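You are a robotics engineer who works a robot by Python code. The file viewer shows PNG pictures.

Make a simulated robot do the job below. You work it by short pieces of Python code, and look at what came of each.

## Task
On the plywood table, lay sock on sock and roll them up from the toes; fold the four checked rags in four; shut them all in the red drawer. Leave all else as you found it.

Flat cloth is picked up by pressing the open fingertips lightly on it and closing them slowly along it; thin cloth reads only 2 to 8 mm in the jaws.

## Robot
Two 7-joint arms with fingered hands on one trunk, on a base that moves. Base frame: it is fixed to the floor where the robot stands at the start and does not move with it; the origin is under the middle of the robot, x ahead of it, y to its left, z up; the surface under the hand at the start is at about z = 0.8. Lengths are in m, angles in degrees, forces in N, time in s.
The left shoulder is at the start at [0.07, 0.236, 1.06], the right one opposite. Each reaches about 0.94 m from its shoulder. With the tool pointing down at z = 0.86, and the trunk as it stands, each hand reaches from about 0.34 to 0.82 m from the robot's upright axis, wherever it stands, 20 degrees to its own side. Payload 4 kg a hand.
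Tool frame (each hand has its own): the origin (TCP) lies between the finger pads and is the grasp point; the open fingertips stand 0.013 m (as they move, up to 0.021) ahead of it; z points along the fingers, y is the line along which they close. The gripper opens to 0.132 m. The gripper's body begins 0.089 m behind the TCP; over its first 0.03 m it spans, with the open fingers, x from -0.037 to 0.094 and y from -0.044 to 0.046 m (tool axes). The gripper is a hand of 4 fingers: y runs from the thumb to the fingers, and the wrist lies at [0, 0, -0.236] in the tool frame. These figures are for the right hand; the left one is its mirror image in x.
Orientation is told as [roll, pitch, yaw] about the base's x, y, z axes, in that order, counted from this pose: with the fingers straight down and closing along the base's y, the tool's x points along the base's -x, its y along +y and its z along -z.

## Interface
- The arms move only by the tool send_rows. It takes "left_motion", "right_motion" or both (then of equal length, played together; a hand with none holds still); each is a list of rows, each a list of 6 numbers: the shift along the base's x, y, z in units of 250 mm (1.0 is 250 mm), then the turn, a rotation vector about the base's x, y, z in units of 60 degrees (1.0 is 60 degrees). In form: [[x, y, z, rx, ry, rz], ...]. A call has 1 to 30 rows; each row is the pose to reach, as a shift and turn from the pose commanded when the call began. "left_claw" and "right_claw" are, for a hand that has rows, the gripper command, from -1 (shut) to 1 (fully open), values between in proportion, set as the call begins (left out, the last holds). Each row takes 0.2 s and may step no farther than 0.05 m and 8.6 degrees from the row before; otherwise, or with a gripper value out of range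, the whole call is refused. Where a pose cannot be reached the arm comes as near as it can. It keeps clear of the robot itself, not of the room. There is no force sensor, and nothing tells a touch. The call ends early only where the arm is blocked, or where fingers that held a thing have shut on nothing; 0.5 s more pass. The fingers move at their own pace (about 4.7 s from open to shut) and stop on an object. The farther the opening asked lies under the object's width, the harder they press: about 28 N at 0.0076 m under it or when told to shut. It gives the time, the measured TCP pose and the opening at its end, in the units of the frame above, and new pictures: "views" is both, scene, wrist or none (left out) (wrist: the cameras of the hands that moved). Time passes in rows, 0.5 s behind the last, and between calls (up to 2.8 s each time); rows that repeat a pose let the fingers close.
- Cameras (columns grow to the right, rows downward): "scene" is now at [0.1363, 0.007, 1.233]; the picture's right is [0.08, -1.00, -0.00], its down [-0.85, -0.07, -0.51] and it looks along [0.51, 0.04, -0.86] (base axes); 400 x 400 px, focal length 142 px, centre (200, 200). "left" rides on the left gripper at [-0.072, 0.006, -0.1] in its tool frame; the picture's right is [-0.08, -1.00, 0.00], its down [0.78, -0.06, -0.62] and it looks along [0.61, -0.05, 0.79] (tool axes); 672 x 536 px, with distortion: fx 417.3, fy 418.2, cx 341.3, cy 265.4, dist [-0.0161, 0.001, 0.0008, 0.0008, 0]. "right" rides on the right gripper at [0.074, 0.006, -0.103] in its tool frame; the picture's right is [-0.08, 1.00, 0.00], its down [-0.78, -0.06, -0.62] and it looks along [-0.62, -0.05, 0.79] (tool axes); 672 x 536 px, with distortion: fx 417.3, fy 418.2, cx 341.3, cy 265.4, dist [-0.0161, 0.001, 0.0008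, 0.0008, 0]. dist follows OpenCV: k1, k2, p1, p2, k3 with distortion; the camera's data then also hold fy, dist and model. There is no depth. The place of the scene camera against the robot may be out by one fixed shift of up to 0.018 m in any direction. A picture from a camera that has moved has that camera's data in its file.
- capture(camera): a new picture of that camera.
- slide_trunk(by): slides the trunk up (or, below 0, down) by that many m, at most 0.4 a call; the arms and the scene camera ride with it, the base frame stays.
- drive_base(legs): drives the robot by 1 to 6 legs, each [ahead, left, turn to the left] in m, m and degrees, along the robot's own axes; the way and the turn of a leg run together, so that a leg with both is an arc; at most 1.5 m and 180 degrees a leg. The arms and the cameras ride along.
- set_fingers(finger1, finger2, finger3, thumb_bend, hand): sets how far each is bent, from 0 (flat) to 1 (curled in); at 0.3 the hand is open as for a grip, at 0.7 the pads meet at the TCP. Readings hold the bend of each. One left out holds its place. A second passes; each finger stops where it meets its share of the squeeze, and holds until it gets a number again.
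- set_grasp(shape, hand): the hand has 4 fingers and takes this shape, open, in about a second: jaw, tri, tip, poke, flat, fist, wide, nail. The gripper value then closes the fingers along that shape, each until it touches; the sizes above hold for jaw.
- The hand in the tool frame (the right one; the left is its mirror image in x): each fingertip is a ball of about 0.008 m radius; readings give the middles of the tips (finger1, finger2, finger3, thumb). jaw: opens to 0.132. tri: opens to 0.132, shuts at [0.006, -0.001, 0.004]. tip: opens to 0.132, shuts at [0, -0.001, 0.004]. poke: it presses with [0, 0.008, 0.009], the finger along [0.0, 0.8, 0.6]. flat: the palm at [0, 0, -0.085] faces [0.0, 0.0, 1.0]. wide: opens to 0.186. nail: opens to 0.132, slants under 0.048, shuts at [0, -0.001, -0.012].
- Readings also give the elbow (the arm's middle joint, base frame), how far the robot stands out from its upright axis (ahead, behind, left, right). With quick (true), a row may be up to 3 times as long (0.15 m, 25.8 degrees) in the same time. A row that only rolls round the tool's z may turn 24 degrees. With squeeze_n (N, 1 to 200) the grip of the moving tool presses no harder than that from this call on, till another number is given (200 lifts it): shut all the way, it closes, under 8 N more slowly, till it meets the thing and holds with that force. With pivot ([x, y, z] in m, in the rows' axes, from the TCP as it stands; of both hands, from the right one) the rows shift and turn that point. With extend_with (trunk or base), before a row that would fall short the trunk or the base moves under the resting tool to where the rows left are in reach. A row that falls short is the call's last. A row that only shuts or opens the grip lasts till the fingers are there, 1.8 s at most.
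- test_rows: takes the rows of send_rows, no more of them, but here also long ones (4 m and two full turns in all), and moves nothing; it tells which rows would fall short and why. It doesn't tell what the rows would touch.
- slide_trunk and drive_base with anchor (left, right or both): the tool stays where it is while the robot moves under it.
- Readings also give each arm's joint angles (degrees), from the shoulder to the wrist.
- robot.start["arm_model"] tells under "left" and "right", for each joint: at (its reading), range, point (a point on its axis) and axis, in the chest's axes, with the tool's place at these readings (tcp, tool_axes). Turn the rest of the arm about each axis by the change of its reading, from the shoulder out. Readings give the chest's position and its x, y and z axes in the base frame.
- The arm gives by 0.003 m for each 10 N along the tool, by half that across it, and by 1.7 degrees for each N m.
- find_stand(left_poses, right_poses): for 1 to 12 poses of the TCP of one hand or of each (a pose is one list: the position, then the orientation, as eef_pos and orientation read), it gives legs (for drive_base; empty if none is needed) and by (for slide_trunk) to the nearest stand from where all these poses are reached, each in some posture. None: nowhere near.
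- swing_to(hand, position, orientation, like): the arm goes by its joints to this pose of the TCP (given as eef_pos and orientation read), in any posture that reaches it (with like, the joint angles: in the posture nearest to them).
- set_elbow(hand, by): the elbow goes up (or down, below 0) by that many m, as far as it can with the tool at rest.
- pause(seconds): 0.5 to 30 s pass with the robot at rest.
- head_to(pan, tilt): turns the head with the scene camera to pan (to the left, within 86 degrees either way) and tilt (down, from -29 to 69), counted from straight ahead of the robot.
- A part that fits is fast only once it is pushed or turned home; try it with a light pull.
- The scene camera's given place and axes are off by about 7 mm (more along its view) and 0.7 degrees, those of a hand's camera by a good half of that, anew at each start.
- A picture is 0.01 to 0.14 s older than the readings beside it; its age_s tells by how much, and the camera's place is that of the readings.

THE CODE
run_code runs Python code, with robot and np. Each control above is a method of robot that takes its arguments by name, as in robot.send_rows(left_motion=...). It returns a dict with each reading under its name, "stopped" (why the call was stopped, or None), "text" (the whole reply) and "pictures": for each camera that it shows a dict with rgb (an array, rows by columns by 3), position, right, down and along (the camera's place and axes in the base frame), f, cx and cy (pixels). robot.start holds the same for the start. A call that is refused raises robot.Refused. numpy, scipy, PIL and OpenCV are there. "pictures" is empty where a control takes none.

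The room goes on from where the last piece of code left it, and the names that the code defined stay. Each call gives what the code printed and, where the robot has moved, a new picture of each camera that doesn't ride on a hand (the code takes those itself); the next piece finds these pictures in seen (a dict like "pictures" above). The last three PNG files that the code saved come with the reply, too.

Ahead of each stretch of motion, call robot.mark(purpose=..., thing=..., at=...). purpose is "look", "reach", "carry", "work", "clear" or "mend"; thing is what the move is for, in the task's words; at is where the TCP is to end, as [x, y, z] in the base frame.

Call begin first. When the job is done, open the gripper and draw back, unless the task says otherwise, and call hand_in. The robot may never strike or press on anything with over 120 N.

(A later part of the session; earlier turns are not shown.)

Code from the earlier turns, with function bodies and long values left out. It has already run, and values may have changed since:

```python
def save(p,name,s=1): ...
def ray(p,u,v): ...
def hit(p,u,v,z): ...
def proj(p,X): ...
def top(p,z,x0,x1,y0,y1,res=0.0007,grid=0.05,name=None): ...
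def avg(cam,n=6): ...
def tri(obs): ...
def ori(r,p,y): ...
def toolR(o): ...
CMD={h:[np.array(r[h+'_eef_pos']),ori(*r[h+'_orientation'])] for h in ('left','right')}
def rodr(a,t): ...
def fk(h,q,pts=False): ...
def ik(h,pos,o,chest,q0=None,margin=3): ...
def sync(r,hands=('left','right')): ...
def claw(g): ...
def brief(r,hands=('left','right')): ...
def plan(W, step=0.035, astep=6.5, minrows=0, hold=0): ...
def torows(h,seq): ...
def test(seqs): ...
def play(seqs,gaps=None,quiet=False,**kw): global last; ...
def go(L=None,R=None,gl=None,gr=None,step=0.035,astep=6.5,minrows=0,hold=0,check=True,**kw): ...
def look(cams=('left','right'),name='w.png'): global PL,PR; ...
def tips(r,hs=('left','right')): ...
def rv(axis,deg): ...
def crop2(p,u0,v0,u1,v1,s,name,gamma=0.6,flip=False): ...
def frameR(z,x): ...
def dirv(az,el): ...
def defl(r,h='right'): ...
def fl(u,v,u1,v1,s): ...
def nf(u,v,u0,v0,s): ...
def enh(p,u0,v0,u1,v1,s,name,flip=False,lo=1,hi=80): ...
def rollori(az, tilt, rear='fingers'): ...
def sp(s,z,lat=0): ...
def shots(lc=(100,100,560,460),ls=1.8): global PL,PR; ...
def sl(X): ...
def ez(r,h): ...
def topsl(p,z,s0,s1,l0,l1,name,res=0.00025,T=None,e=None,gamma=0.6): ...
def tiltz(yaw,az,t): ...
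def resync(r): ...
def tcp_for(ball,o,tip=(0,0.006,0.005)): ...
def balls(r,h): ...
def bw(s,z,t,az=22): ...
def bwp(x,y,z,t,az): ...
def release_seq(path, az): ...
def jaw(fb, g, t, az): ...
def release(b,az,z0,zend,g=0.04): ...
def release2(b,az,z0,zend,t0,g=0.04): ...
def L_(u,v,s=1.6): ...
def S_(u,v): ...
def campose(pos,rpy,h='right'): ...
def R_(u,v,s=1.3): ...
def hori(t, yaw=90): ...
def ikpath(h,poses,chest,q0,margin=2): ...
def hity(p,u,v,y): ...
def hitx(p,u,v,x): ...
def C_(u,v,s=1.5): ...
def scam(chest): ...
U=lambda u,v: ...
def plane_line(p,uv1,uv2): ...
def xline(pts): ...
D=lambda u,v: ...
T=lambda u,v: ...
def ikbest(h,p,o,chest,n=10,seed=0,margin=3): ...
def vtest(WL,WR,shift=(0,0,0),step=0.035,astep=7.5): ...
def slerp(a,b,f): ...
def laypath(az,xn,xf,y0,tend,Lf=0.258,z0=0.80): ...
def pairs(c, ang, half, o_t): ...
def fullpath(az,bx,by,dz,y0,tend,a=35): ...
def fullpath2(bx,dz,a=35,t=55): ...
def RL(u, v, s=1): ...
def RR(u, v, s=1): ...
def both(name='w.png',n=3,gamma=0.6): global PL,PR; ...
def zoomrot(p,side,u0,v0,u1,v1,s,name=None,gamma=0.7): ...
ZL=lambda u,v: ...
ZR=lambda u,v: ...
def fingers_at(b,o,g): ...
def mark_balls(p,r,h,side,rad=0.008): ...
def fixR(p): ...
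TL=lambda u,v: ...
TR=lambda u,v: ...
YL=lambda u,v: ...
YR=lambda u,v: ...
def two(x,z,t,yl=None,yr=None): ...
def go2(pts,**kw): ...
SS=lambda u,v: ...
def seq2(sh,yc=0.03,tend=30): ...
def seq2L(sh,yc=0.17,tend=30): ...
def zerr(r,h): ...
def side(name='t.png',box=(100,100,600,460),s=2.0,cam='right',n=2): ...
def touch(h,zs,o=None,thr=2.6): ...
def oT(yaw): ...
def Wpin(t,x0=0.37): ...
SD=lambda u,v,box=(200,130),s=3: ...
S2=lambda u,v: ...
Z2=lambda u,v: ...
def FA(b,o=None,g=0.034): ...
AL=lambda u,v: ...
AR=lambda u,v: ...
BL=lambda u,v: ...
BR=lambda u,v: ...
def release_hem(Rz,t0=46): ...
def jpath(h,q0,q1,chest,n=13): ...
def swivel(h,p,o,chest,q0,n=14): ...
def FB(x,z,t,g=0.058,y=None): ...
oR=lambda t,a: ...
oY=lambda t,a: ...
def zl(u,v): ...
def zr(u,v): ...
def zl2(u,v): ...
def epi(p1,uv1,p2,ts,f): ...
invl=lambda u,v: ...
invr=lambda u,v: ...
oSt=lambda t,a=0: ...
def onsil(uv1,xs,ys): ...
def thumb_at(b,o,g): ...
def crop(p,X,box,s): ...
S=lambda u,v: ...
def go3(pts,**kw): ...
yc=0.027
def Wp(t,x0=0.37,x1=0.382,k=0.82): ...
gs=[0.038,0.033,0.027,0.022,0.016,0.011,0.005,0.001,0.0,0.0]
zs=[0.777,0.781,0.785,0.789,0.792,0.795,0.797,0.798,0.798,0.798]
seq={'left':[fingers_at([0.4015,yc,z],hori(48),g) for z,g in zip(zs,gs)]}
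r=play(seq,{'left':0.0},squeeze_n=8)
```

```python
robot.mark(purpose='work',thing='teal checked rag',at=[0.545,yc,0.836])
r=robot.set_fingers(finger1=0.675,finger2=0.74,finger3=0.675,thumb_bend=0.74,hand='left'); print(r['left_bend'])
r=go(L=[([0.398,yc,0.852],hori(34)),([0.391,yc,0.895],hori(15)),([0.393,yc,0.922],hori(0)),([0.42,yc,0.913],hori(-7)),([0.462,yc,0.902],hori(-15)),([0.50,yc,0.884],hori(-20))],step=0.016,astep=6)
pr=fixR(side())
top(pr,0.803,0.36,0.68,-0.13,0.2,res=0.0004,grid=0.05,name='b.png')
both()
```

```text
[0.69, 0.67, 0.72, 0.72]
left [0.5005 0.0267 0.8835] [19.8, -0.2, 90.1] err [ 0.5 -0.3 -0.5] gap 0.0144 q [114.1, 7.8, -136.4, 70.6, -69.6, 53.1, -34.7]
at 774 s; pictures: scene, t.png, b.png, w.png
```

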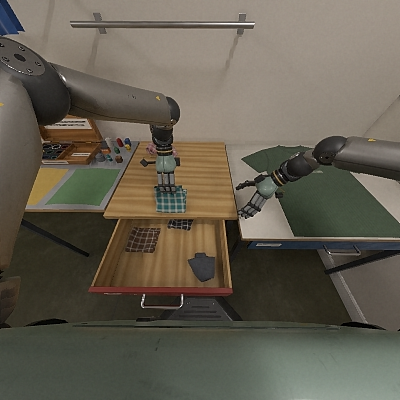

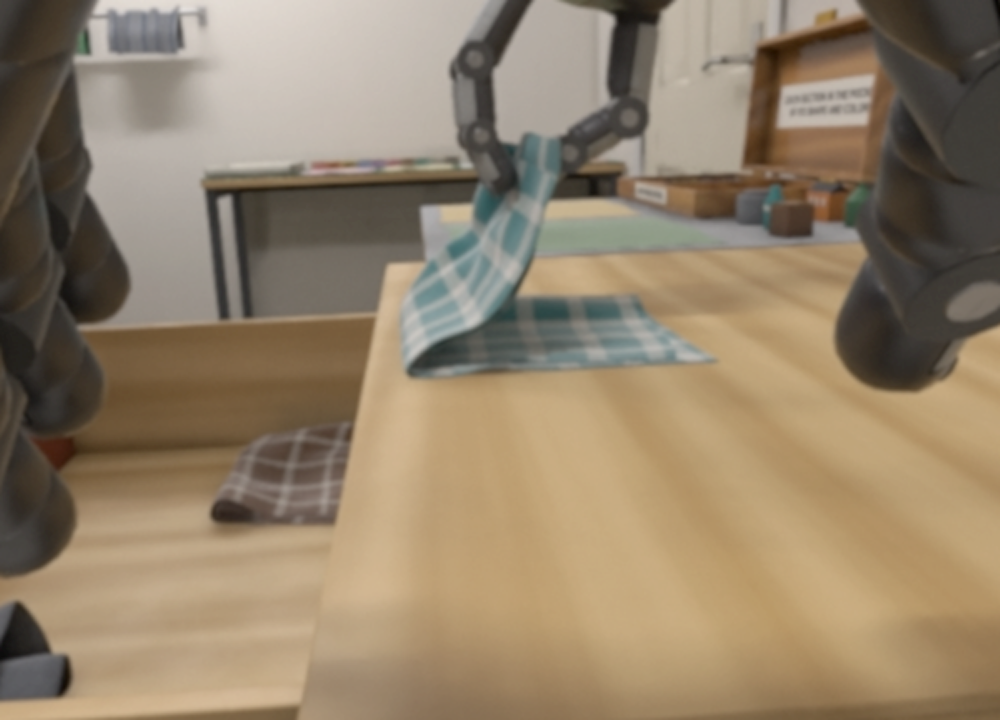

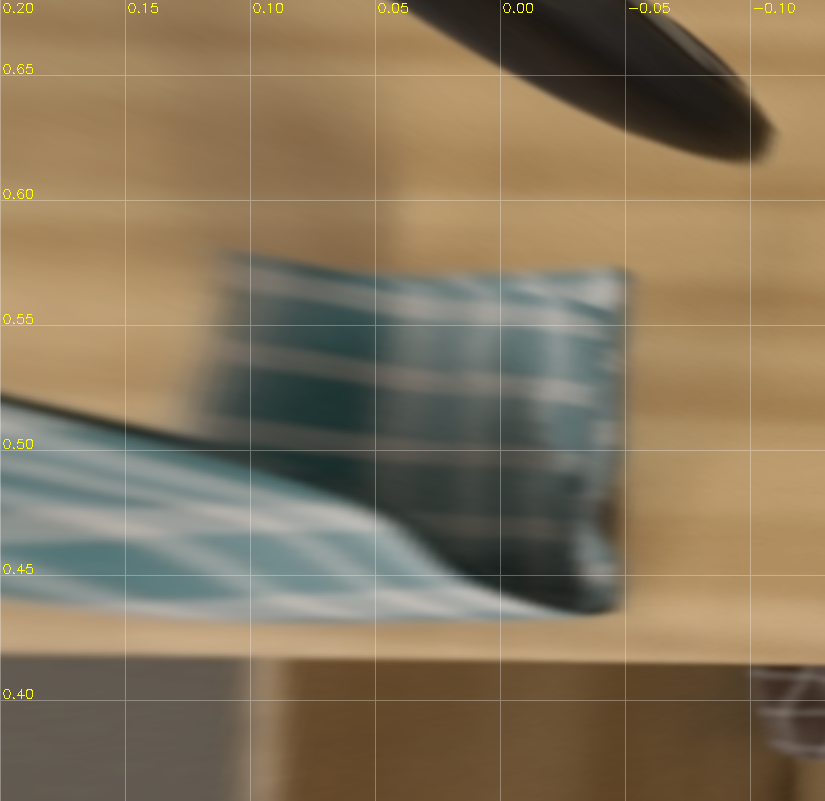

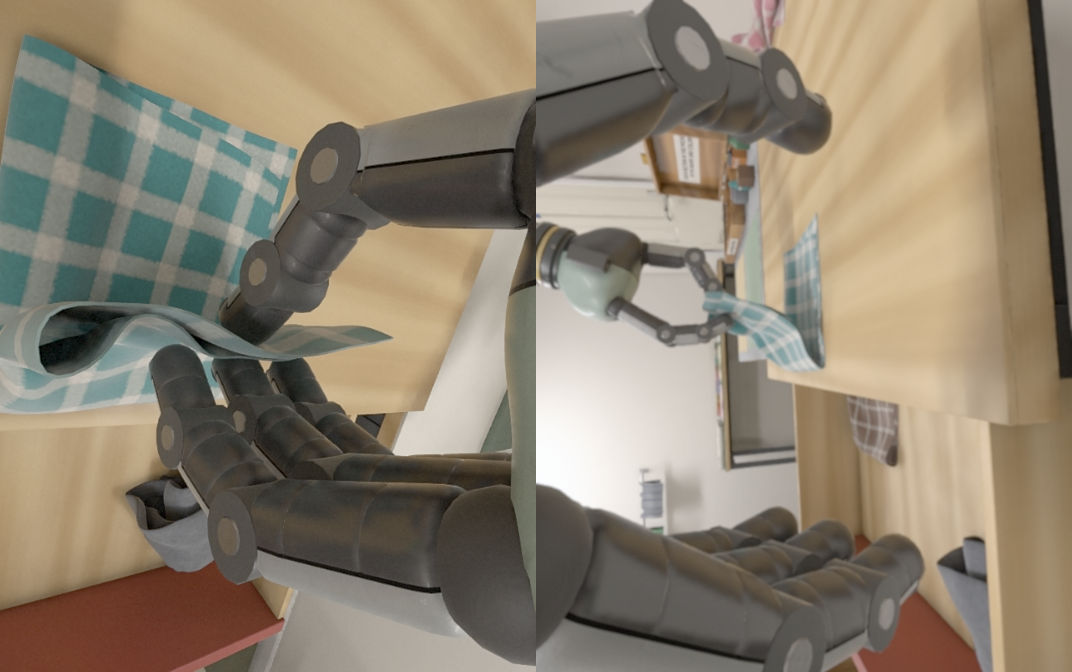

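```python
r=go(L=[([0.533,yc,0.861],hori(-20)),([0.551,yc,0.837],hori(-19))],step=0.013)
print(balls(r,'left'))
prof=[(0.543,0.833,-18,0.006),(0.544,0.830,-15,0.011),(0.545,0.827,-11,0.017),(0.546,0.824,-6,0.022),(0.547,0.821,-1,0.028),(0.548,0.819,4,0.033),(0.549,0.817,8,0.039),(0.550,0.814,12,0.04)]
seq={'left':[fingers_at([x,yc,z],hori(t),g) for x,z,t,g in prof]}
r=play(seq,{'left':0.04})
print(balls(r,'left'))
pr=fixR(side())
both()
```

```text
left [0.5511 0.0279 0.8364] [18.7, -0.3, 90.1] err [ 0.1  0.9 -0.6] gap 0.0144 q [103.0, -1.9, -143.9, 46.5, -72.9, 59.4, -47.1]
[[0.5364 0.05   0.8356]
 [0.5383 0.0279 0.8339]
 [0.5371 0.0055 0.8357]
 [0.5559 0.0277 0.8335]]
left [0.5756 0.0275 0.8246] [-12.2, -0.3, 90.0] err [-0.7  0.5 -0.1] gap 0.0403 q [107.3, 21.3, -123.0, 87.4, -59.4, 5.7, -22.7]
[[0.55   0.0511 0.8143]
 [0.5492 0.0274 0.8138]
 [0.5502 0.0049 0.8142]
 [0.6046 0.0275 0.8276]]
at 779 s; pictures: scene, t.png, w.png
```

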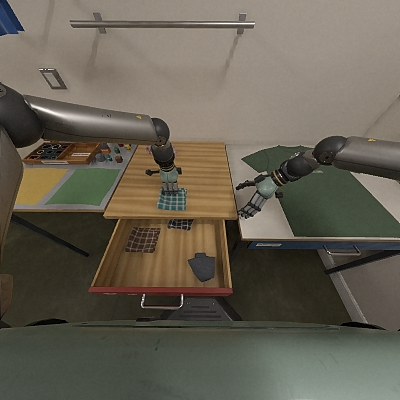

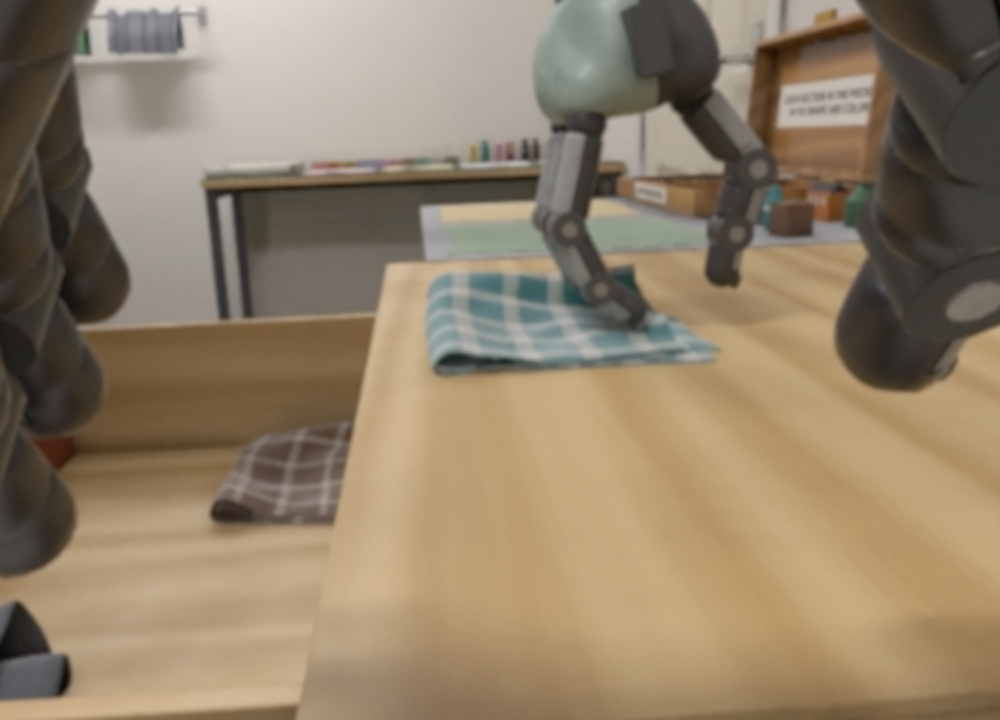

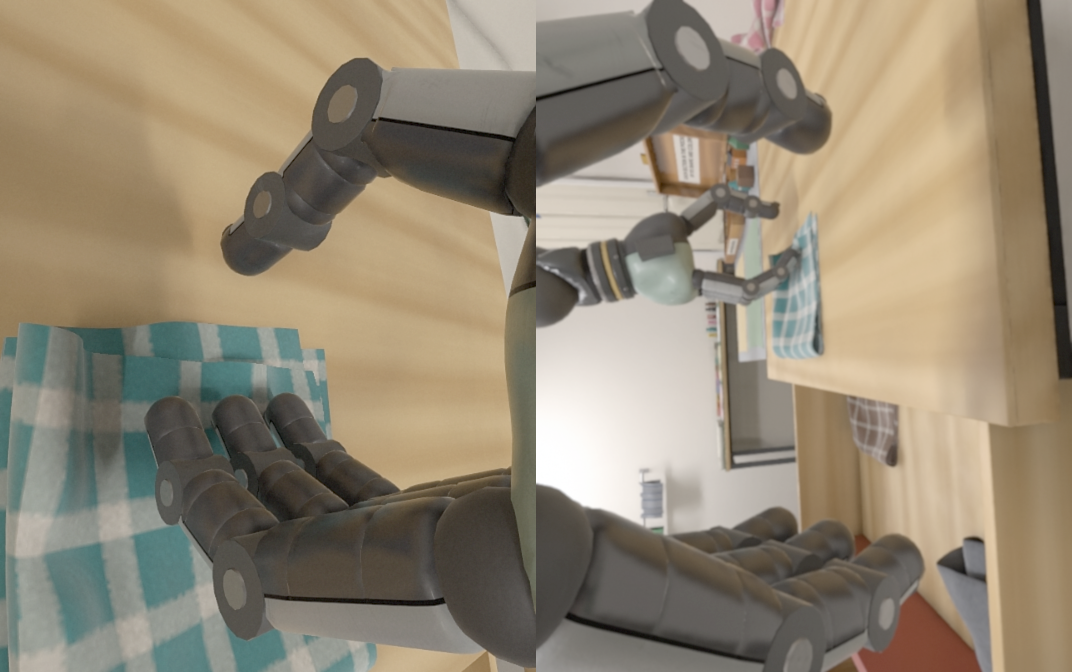

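```python
robot.mark(purpose='work',thing='teal checked rag',at=[0.521,yc,0.817])
z0=CMD['left'][0][2]
r=touch('left',[z0-0.0055,z0-0.0075,z0-0.009,z0-0.010],thr=1.0)
print(balls(r,'left'))
p=CMD['left'][0].copy()
r=go(L=[([p[0]-0.056,yc,p[2]+0.0003],None)],step=0.009)
pr=fixR(side())
top(pr,0.805,0.36,0.68,-0.13,0.2,res=0.0004,grid=0.05,name='b.png')
both()
```

```text
z 0.8192122653465663 meas 0.819 err -0.2 [-12.2, -0.3, 90.0] 0.0403
z 0.8172122653465663 meas 0.8179 err 0.7 [-12.1, -0.3, 90.0] 0.0403
z 0.8157122653465663 meas 0.8175 err 1.8 [-12.1, -0.3, 90.0] 0.0403
[[0.5501 0.0508 0.8072]
 [0.5493 0.0271 0.8067]
 [0.5506 0.0042 0.8069]
 [0.6047 0.0272 0.8204]]
left [0.5206 0.0272 0.8181] [-12.2, -0.2, 90.0] err [0.3 0.2 2.1] gap 0.0408 q [108.6, 25.4, -122.7, 100.6, -59.9, 0.2, -15.4]
at 783 s; pictures: scene, t.png, b.png, w.png
```

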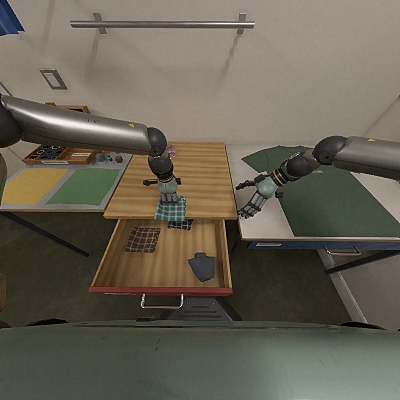

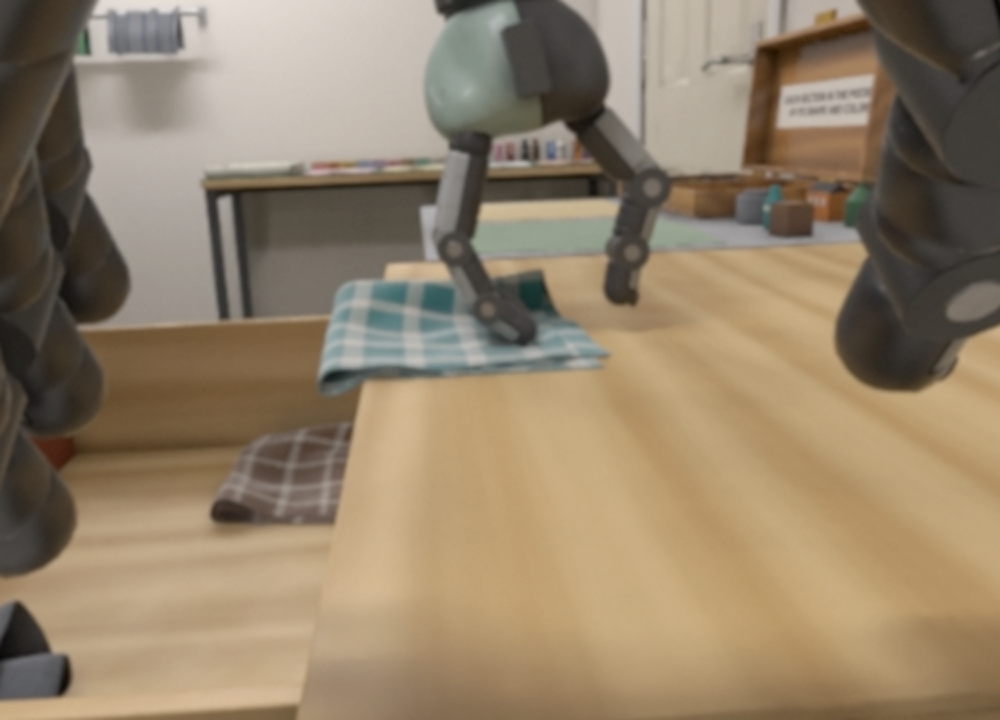

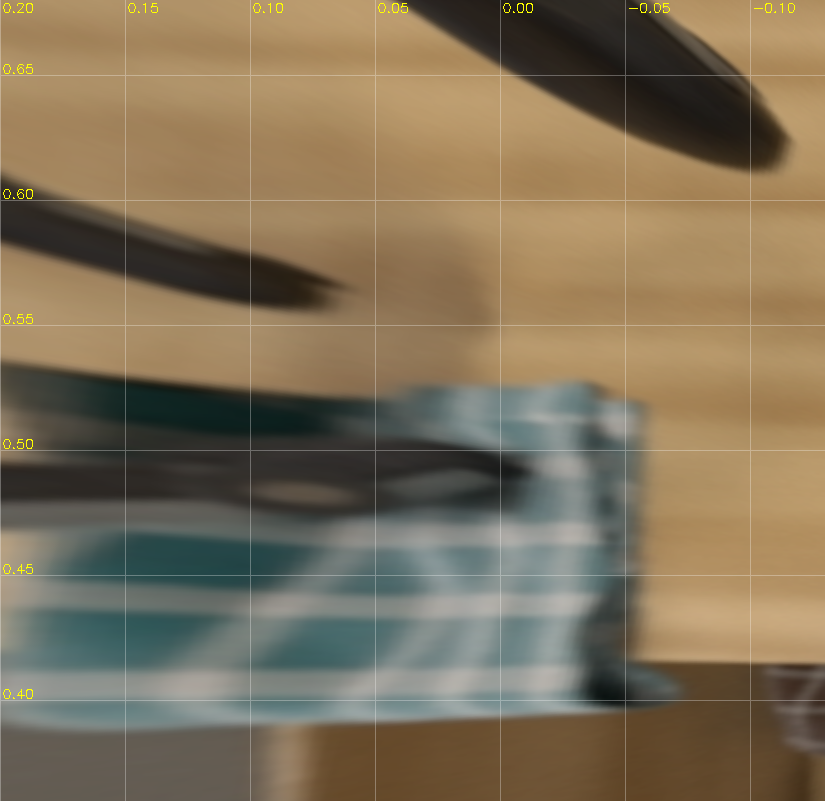

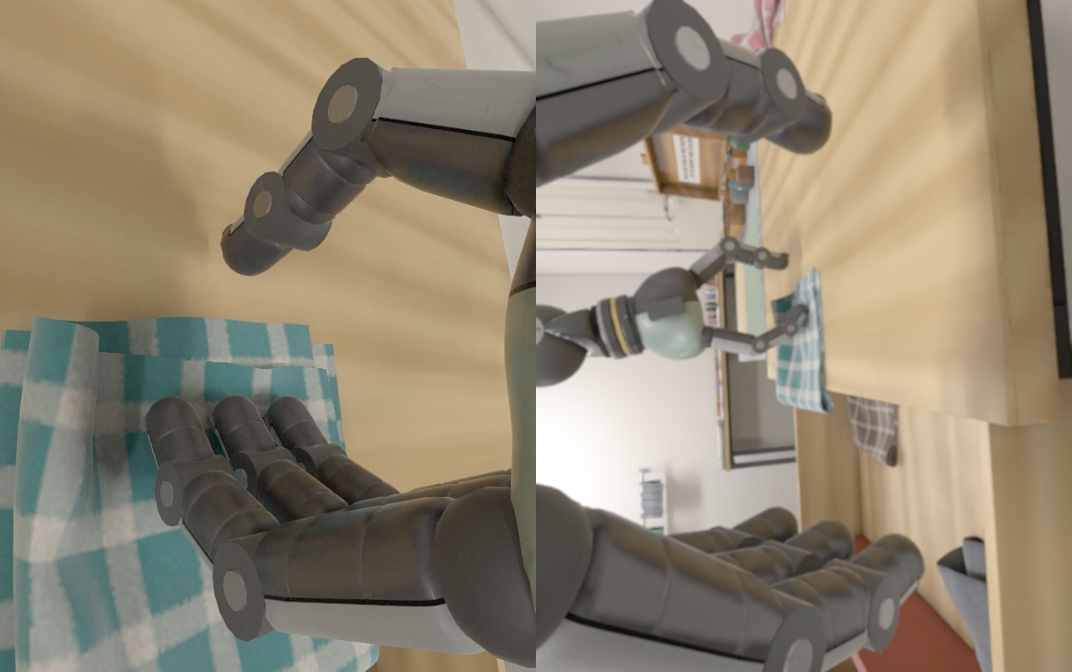

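```python
yc=0.023
robot.mark(purpose='reach',thing='folded teal rag',at=[0.42,yc,0.795])
W=[FB(0.494,0.83,12,0.045,0.027),FB(0.45,0.854,18),FB(0.392,0.843,29),FB(0.369,0.816,35),FB(0.362,0.777,43),FB(0.381,0.761,46),FB(0.400,0.765,48)]
r=go(L=W,gl=0.058,step=[0.012,0.03,0.03,0.03,0.025,0.016,0.012],astep=7)
print(balls(r,'left'))
pr=fixR(side()); both()
```

```text
left [0.4213 0.0232 0.7958] [-48.1, -0.2, 90.1] err [ 0.3  0.2 -0. ] gap 0.0582 q [106.9, -0.9, -142.9, 133.4, -76.6, -56.7, 53.7]
[[ 4.008e-01  4.680e-02  7.643e-01]
 [ 4.003e-01  2.360e-02  7.651e-01]
 [ 4.004e-01 -1.000e-04  7.644e-01]
 [ 4.489e-01  2.380e-02  8.225e-01]]
at 786 s; pictures: scene, t.png, w.png
```

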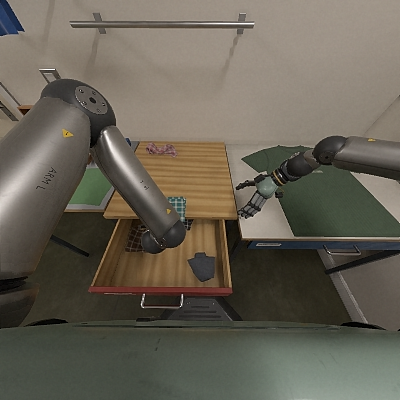

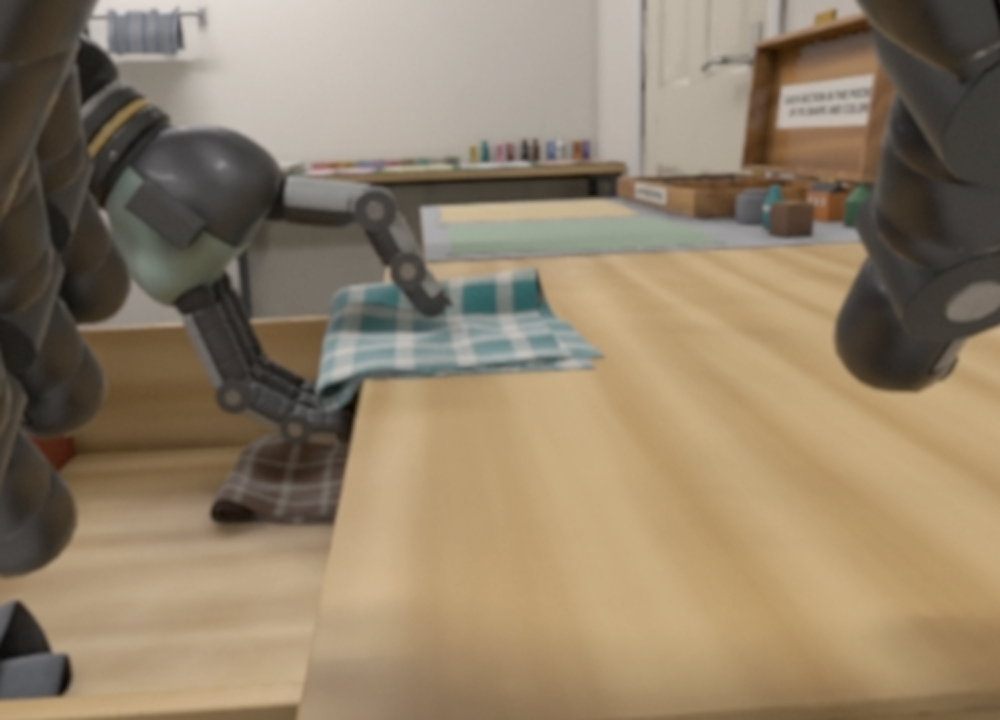

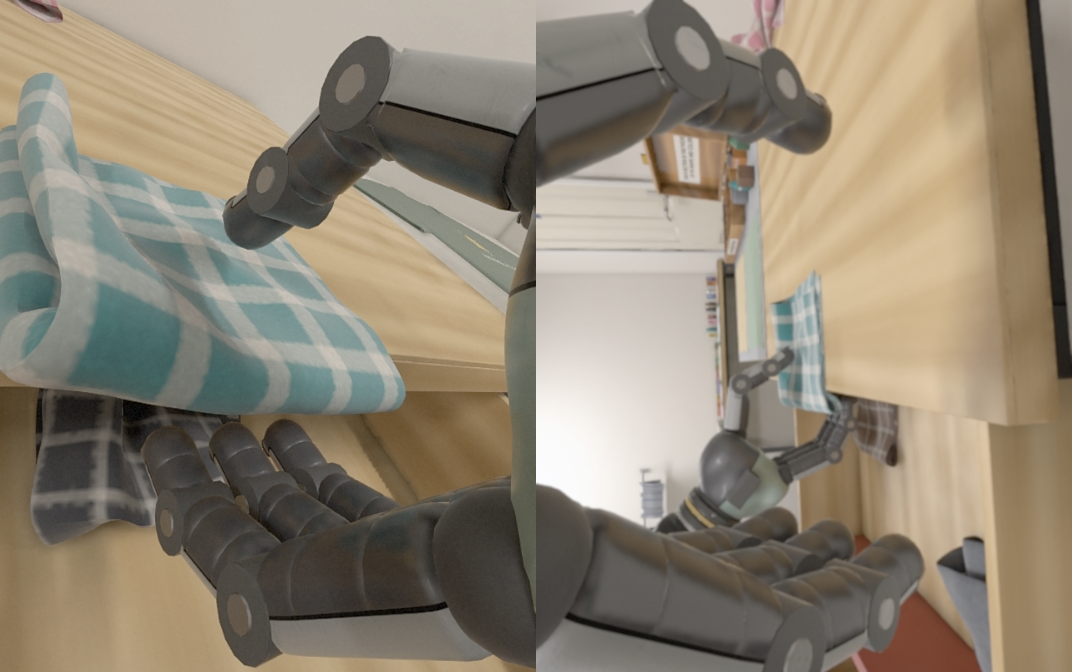

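```python
gs=[0.055,0.049,0.044,0.038,0.033,0.027,0.022,0.016,0.011,0.005,0.001,0.0,0.0]
zs=[0.767,0.771,0.775,0.778,0.782,0.785,0.789,0.792,0.795,0.797,0.798,0.798,0.798]
seq={'left':[fingers_at([0.4015,yc,z],hori(48),g) for z,g in zip(zs,gs)]}
r=play(seq,{'left':0.0},squeeze_n=8)
print(balls(r,'left'),r['left_bend'])
both()
```

```text
left [0.4032 0.0228 0.8076] [-48.1, -0.1, 90.1] err [ 0.1 -0.2  0.3] gap 0.0 q [109.6, -8.2, -144.5, 137.5, -80.1, -54.2, 66.0]
[[4.064e-01 4.520e-02 8.050e-01]
 [4.035e-01 2.380e-02 7.974e-01]
 [4.054e-01 3.000e-04 8.032e-01]
 [4.137e-01 2.230e-02 8.127e-01]] [0.73, 0.7, 0.73, 0.7]
at 789 s; pictures: scene, w.png
```

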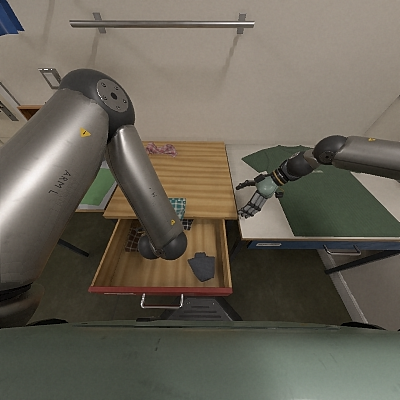

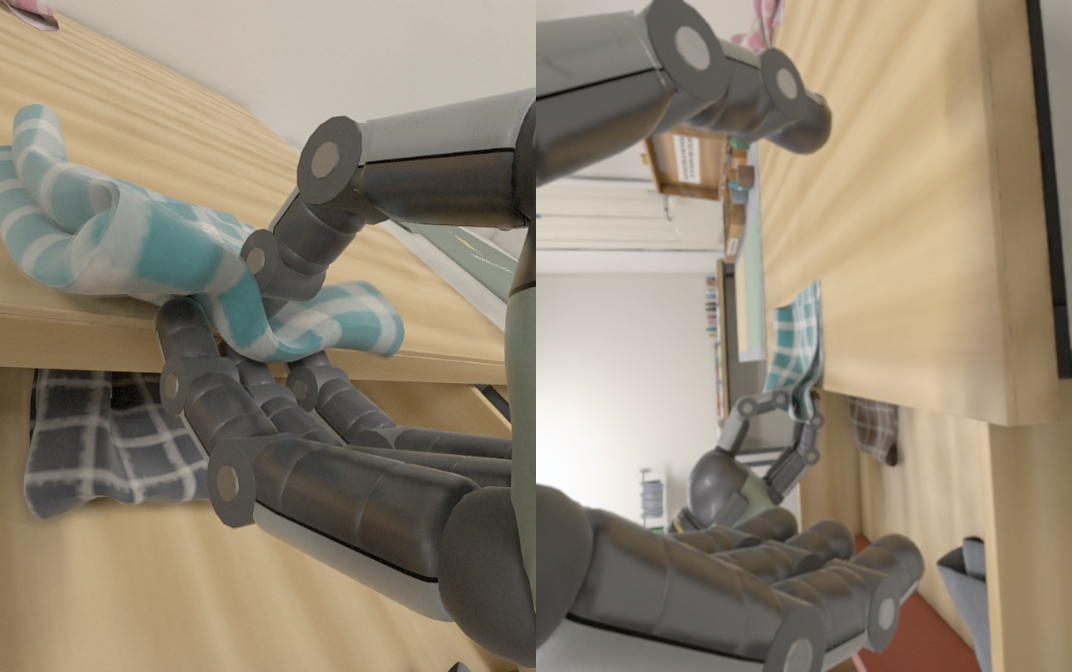

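```python
robot.mark(purpose='carry',thing='folded teal rag',at=[0.262,0.04,0.688])
r=robot.drive_base(legs=[[-0.122,0,0]]); sync(r); last=r; brief(r); print(r['robot x, y, heading'],r['chest position'])
p=side('t.png',box=(200,200,450,440),s=4,n=2); both()
```

```text
left [0.2825 0.0243 0.8072] [-48.1, -0.1, 90.0] err [0. 0. 0.] gap 0.0 q [109.6, -8.2, -144.5, 137.4, -80.0, -54.2, 65.8]
right [ 0.3269 -0.2755  0.8751] [-0.2, -38.1, 89.7] err [0. 0. 0.] gap 0.12 q [106.1, 58.1, -116.7, 107.8, -43.9, 27.8, -33.4]
[-0.1862, -0.1029, -1.2] [-0.1799, -0.1017, 1.156]
at 793 s; pictures: scene, t.png, w.png
```

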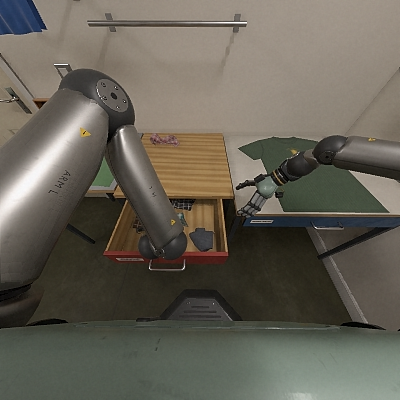

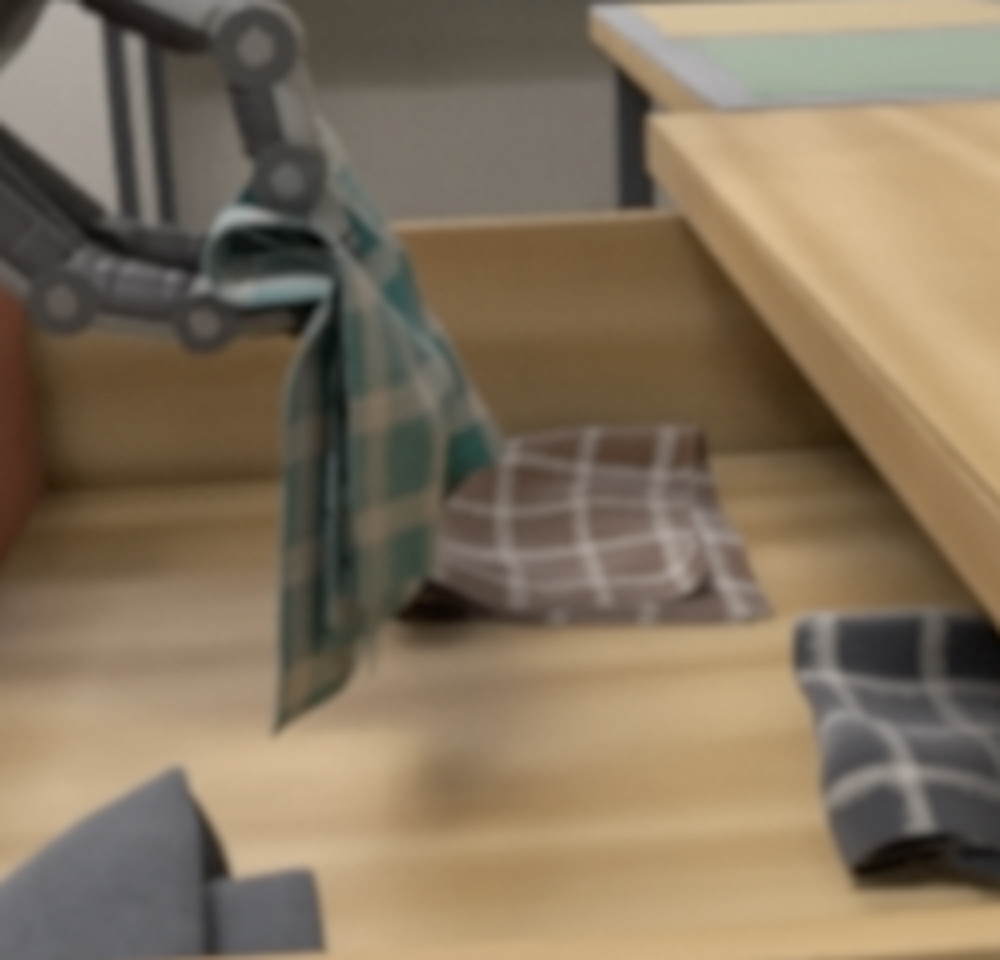

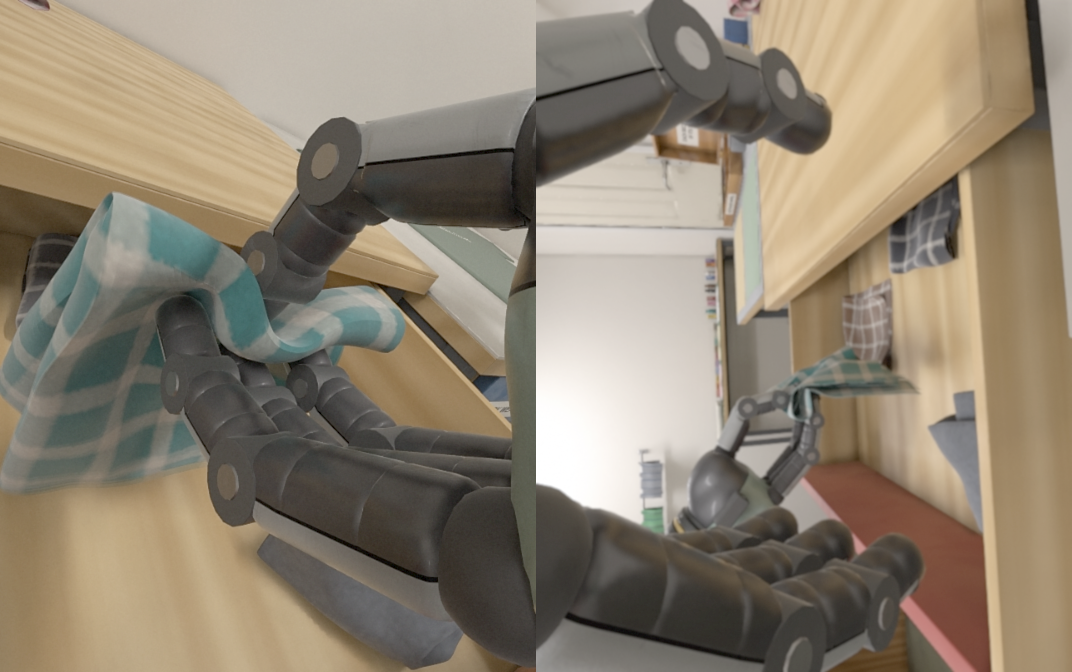

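```python
r=go(L=[([0.335,-0.008,0.798],oR(50,4)),([0.369,-0.035,0.780],oR(51,8)),([0.367,-0.036,0.767],oR(51,8)),([0.342,-0.02,0.752],oR(50,8)),([0.315,-0.002,0.734],oR(47,8))],step=[0.02,0.016,0.012,0.016,0.016],astep=5)
p=side('t.png',box=(200,240,430,470),s=4.2,n=2); both(n=2); print(balls(r,'left'))
```

```text
left [ 0.3146 -0.0015  0.7337] [-47.1, 7.9, 90.2] err [-0.4  0.5 -0.3] gap 0.0 q [92.3, 20.9, -135.8, 124.3, -46.0, -69.2, 6.5]
[[ 0.3184  0.0203  0.7295]
 [ 0.3141 -0.0029  0.7231]
 [ 0.3188 -0.025   0.7354]
 [ 0.3223 -0.0016  0.7391]]
at 796 s; pictures: scene, t.png, w.png
```

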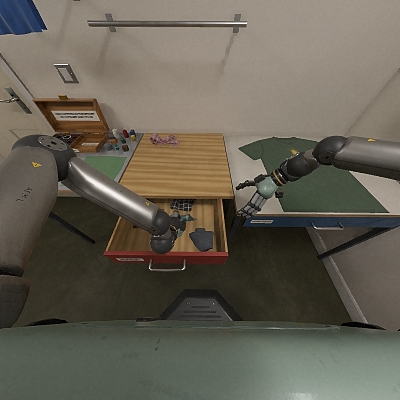

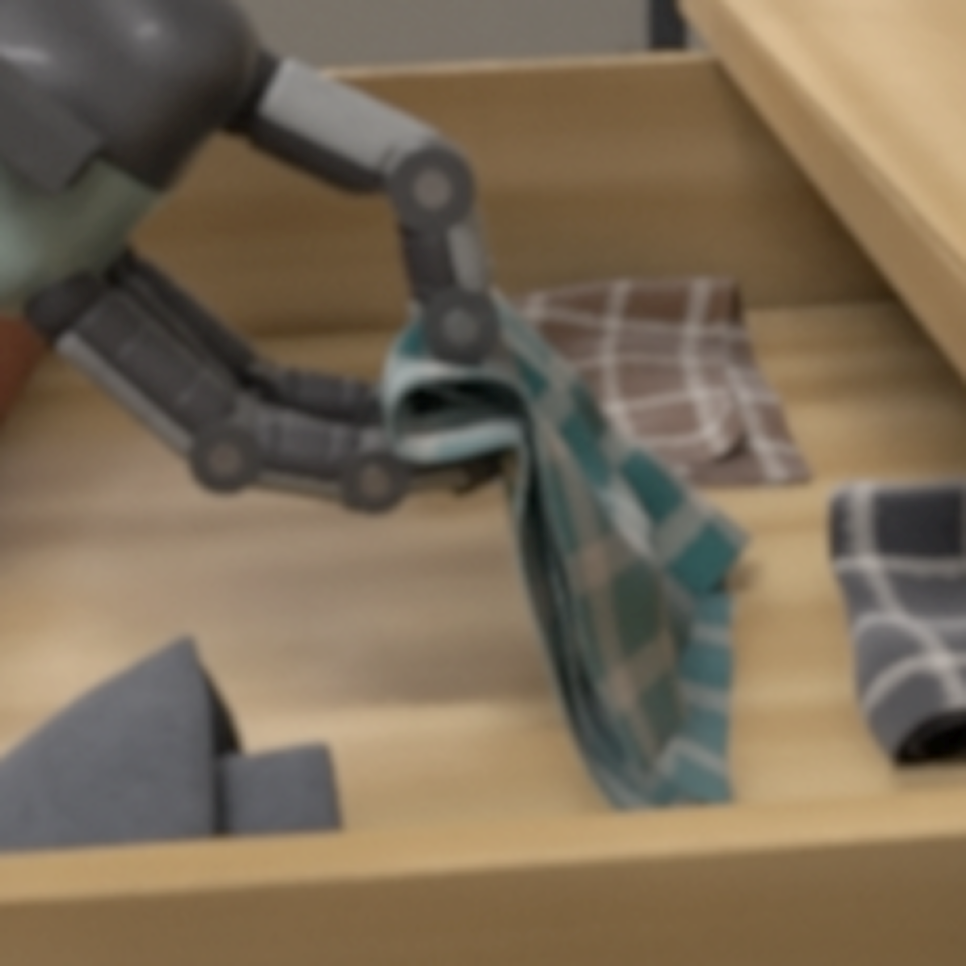

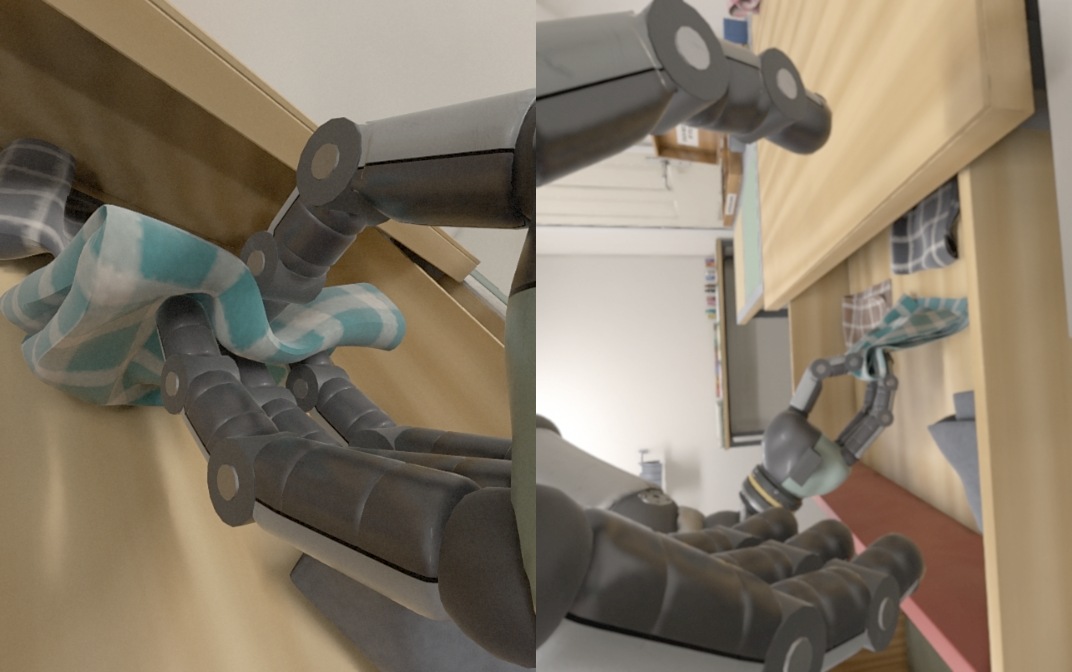

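```python
r=go(L=[([0.284,0.02,0.712],oR(41,6)),([0.257,0.04,0.690],oR(32,2))],step=0.012,astep=5)
p=side('t.png',box=(170,280,390,470),s=4.6,n=3); both(n=2); print(balls(r,'left'))
```

```text
left [0.2562 0.0399 0.6897] [-32.2, 2.1, 90.2] err [-0.8 -0.1 -0.3] gap 0.0 q [82.5, 33.6, -125.0, 126.4, -55.2, -59.6, -4.4]
[[0.2596 0.062  0.6868]
 [0.2529 0.0396 0.6795]
 [0.2581 0.017  0.6892]
 [0.265  0.0391 0.6929]]
at 799 s; pictures: scene, t.png, w.png
```

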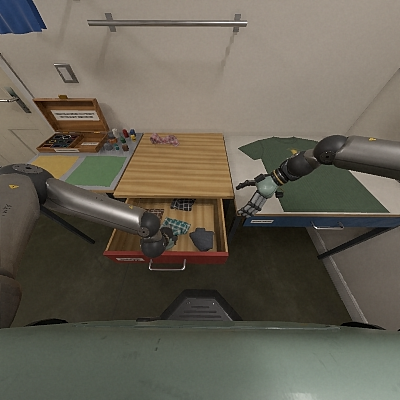

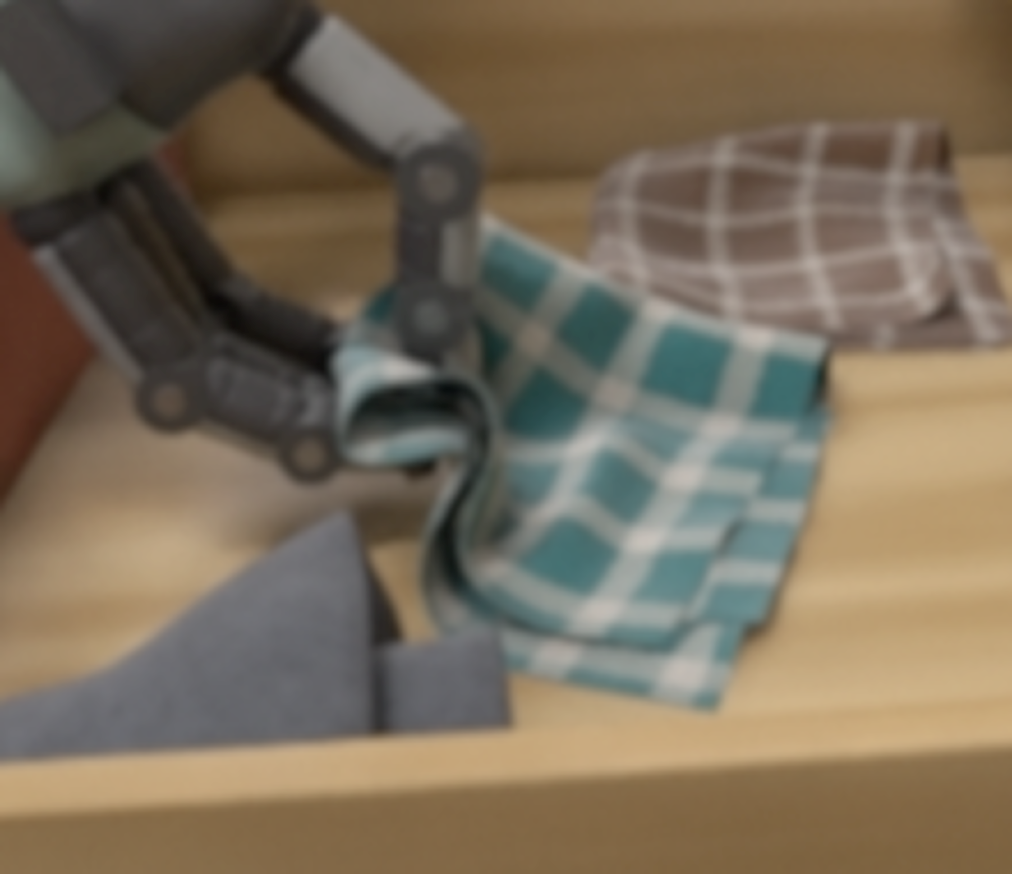

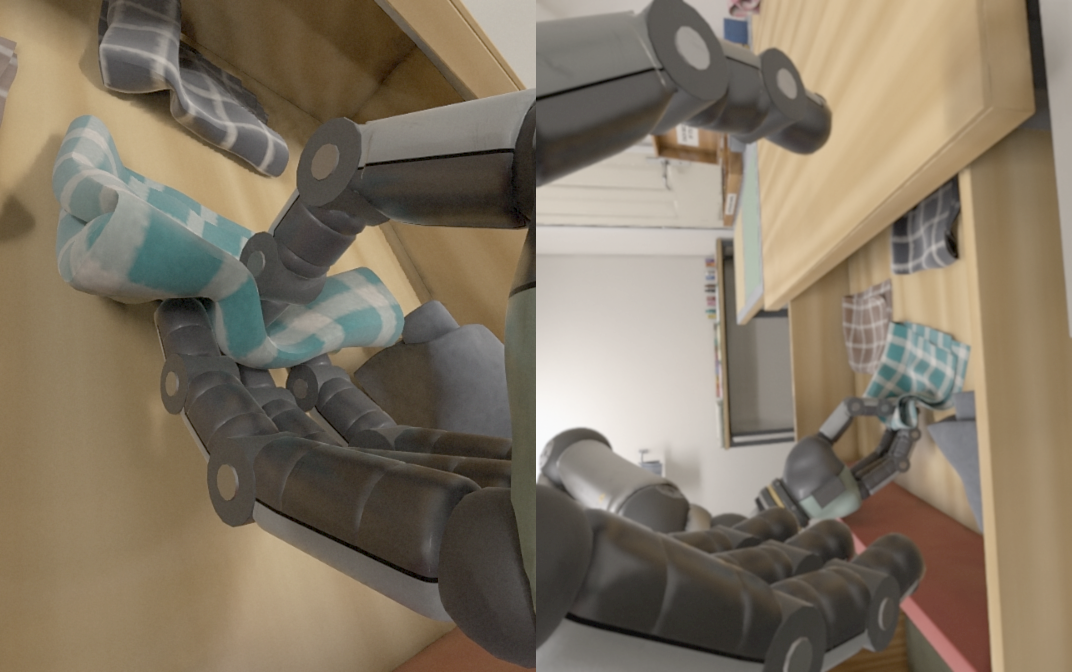

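```python
robot.mark(purpose='carry',thing='folded teal rag',at=[0.217,0.182,0.686])
W=[([0.246,0.058,0.690],oY(27,-20)),([0.233,0.088,0.690],oY(26,-44)),([0.222,0.126,0.689],oY(27,-68))]
W2=[([0.218,0.158,0.688],oY(27,-84)),([0.217,0.182,0.686],oY(25,-90))]
print(vtest(W+W2,None,step=0.012,astep=6))
r=go(L=W,step=0.012,astep=6)
p=side('t.png',box=(110,220,390,460),s=3.6,n=3); both(n=2); print(balls(r,'left'),r['left_elbow'])
```

```text
(17, 'every row is in reach')
left [0.2214 0.1266 0.689 ] [-27.0, 0.0, 22.2] err [-0.6  0.6  0. ] gap 0.0 q [82.5, 71.6, -121.8, 121.7, -31.4, -9.5, -119.4]
[[0.2432 0.132  0.6866]
 [0.2199 0.1305 0.6791]
 [0.2008 0.1164 0.6875]
 [0.224  0.1179 0.6913]] [0.028, 0.453, 1.1221]
at 801 s; pictures: scene, t.png, w.png
```

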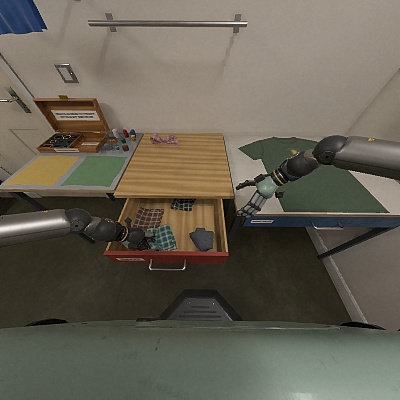

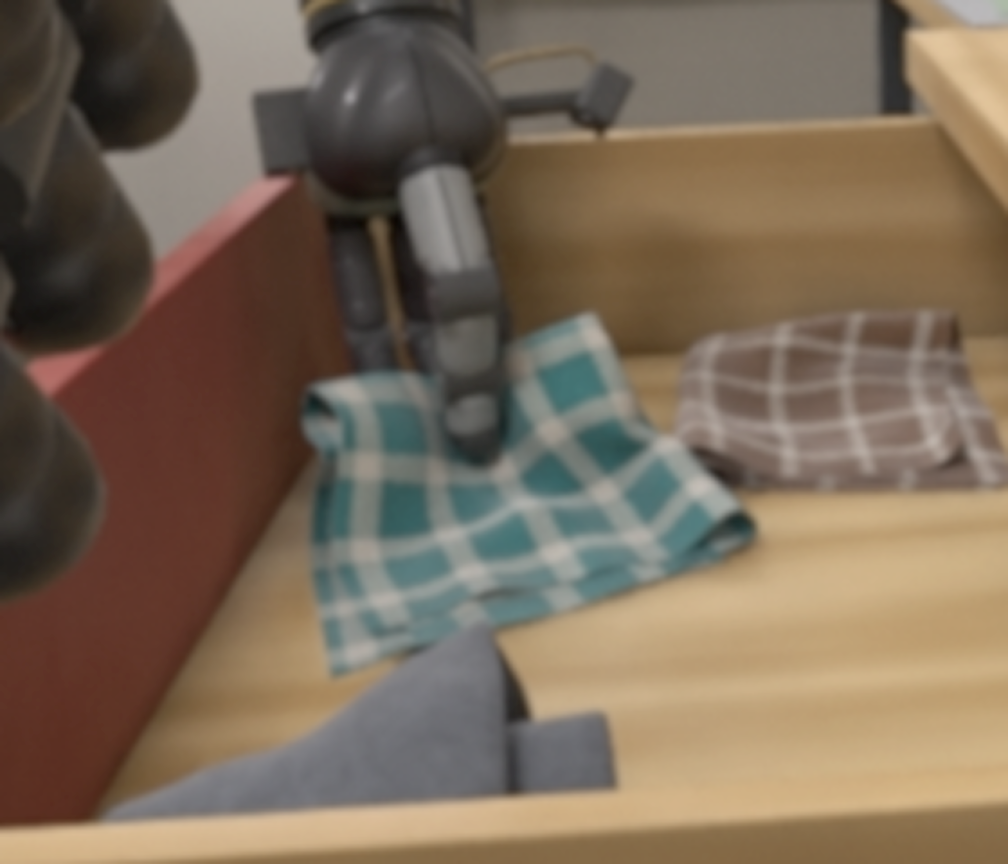

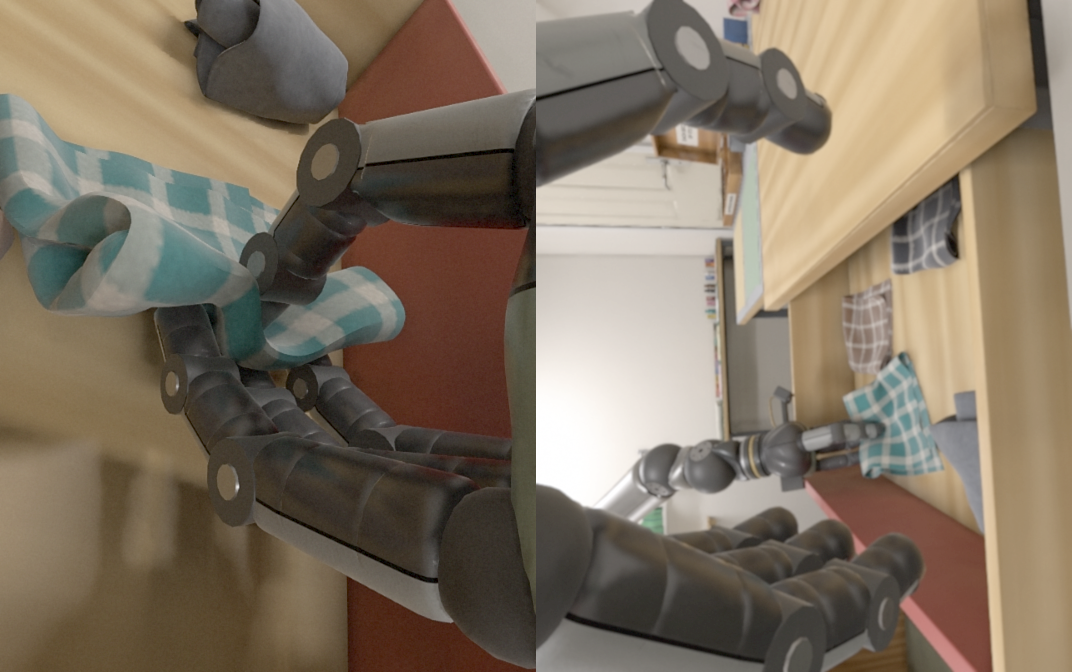

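```python
W2=[([0.215,0.148,0.689],oY(27,-90)),([0.213,0.170,0.688],oY(26,-101)),([0.214,0.185,0.686],oY(24,-98))]
r=go(L=W2,step=0.009,astep=6)
p=side('t.png',box=(110,220,390,460),s=3.6,n=3); both(n=2); print(balls(r,'left'),r['left_elbow'])
```

```text
left [0.2134 0.1845 0.686 ] [-24.0, 0.2, -7.9] err [-0.6 -0.5  0. ] gap 0.0 q [87.7, 70.3, -122.7, 110.7, -45.2, 8.5, -150.2]
[[0.235  0.1784 0.6834]
 [0.215  0.1898 0.6762]
 [0.1905 0.1861 0.6845]
 [0.2127 0.1767 0.6863]] [0.038, 0.4498, 1.1339]
at 803 s; pictures: scene, t.png, w.png
```

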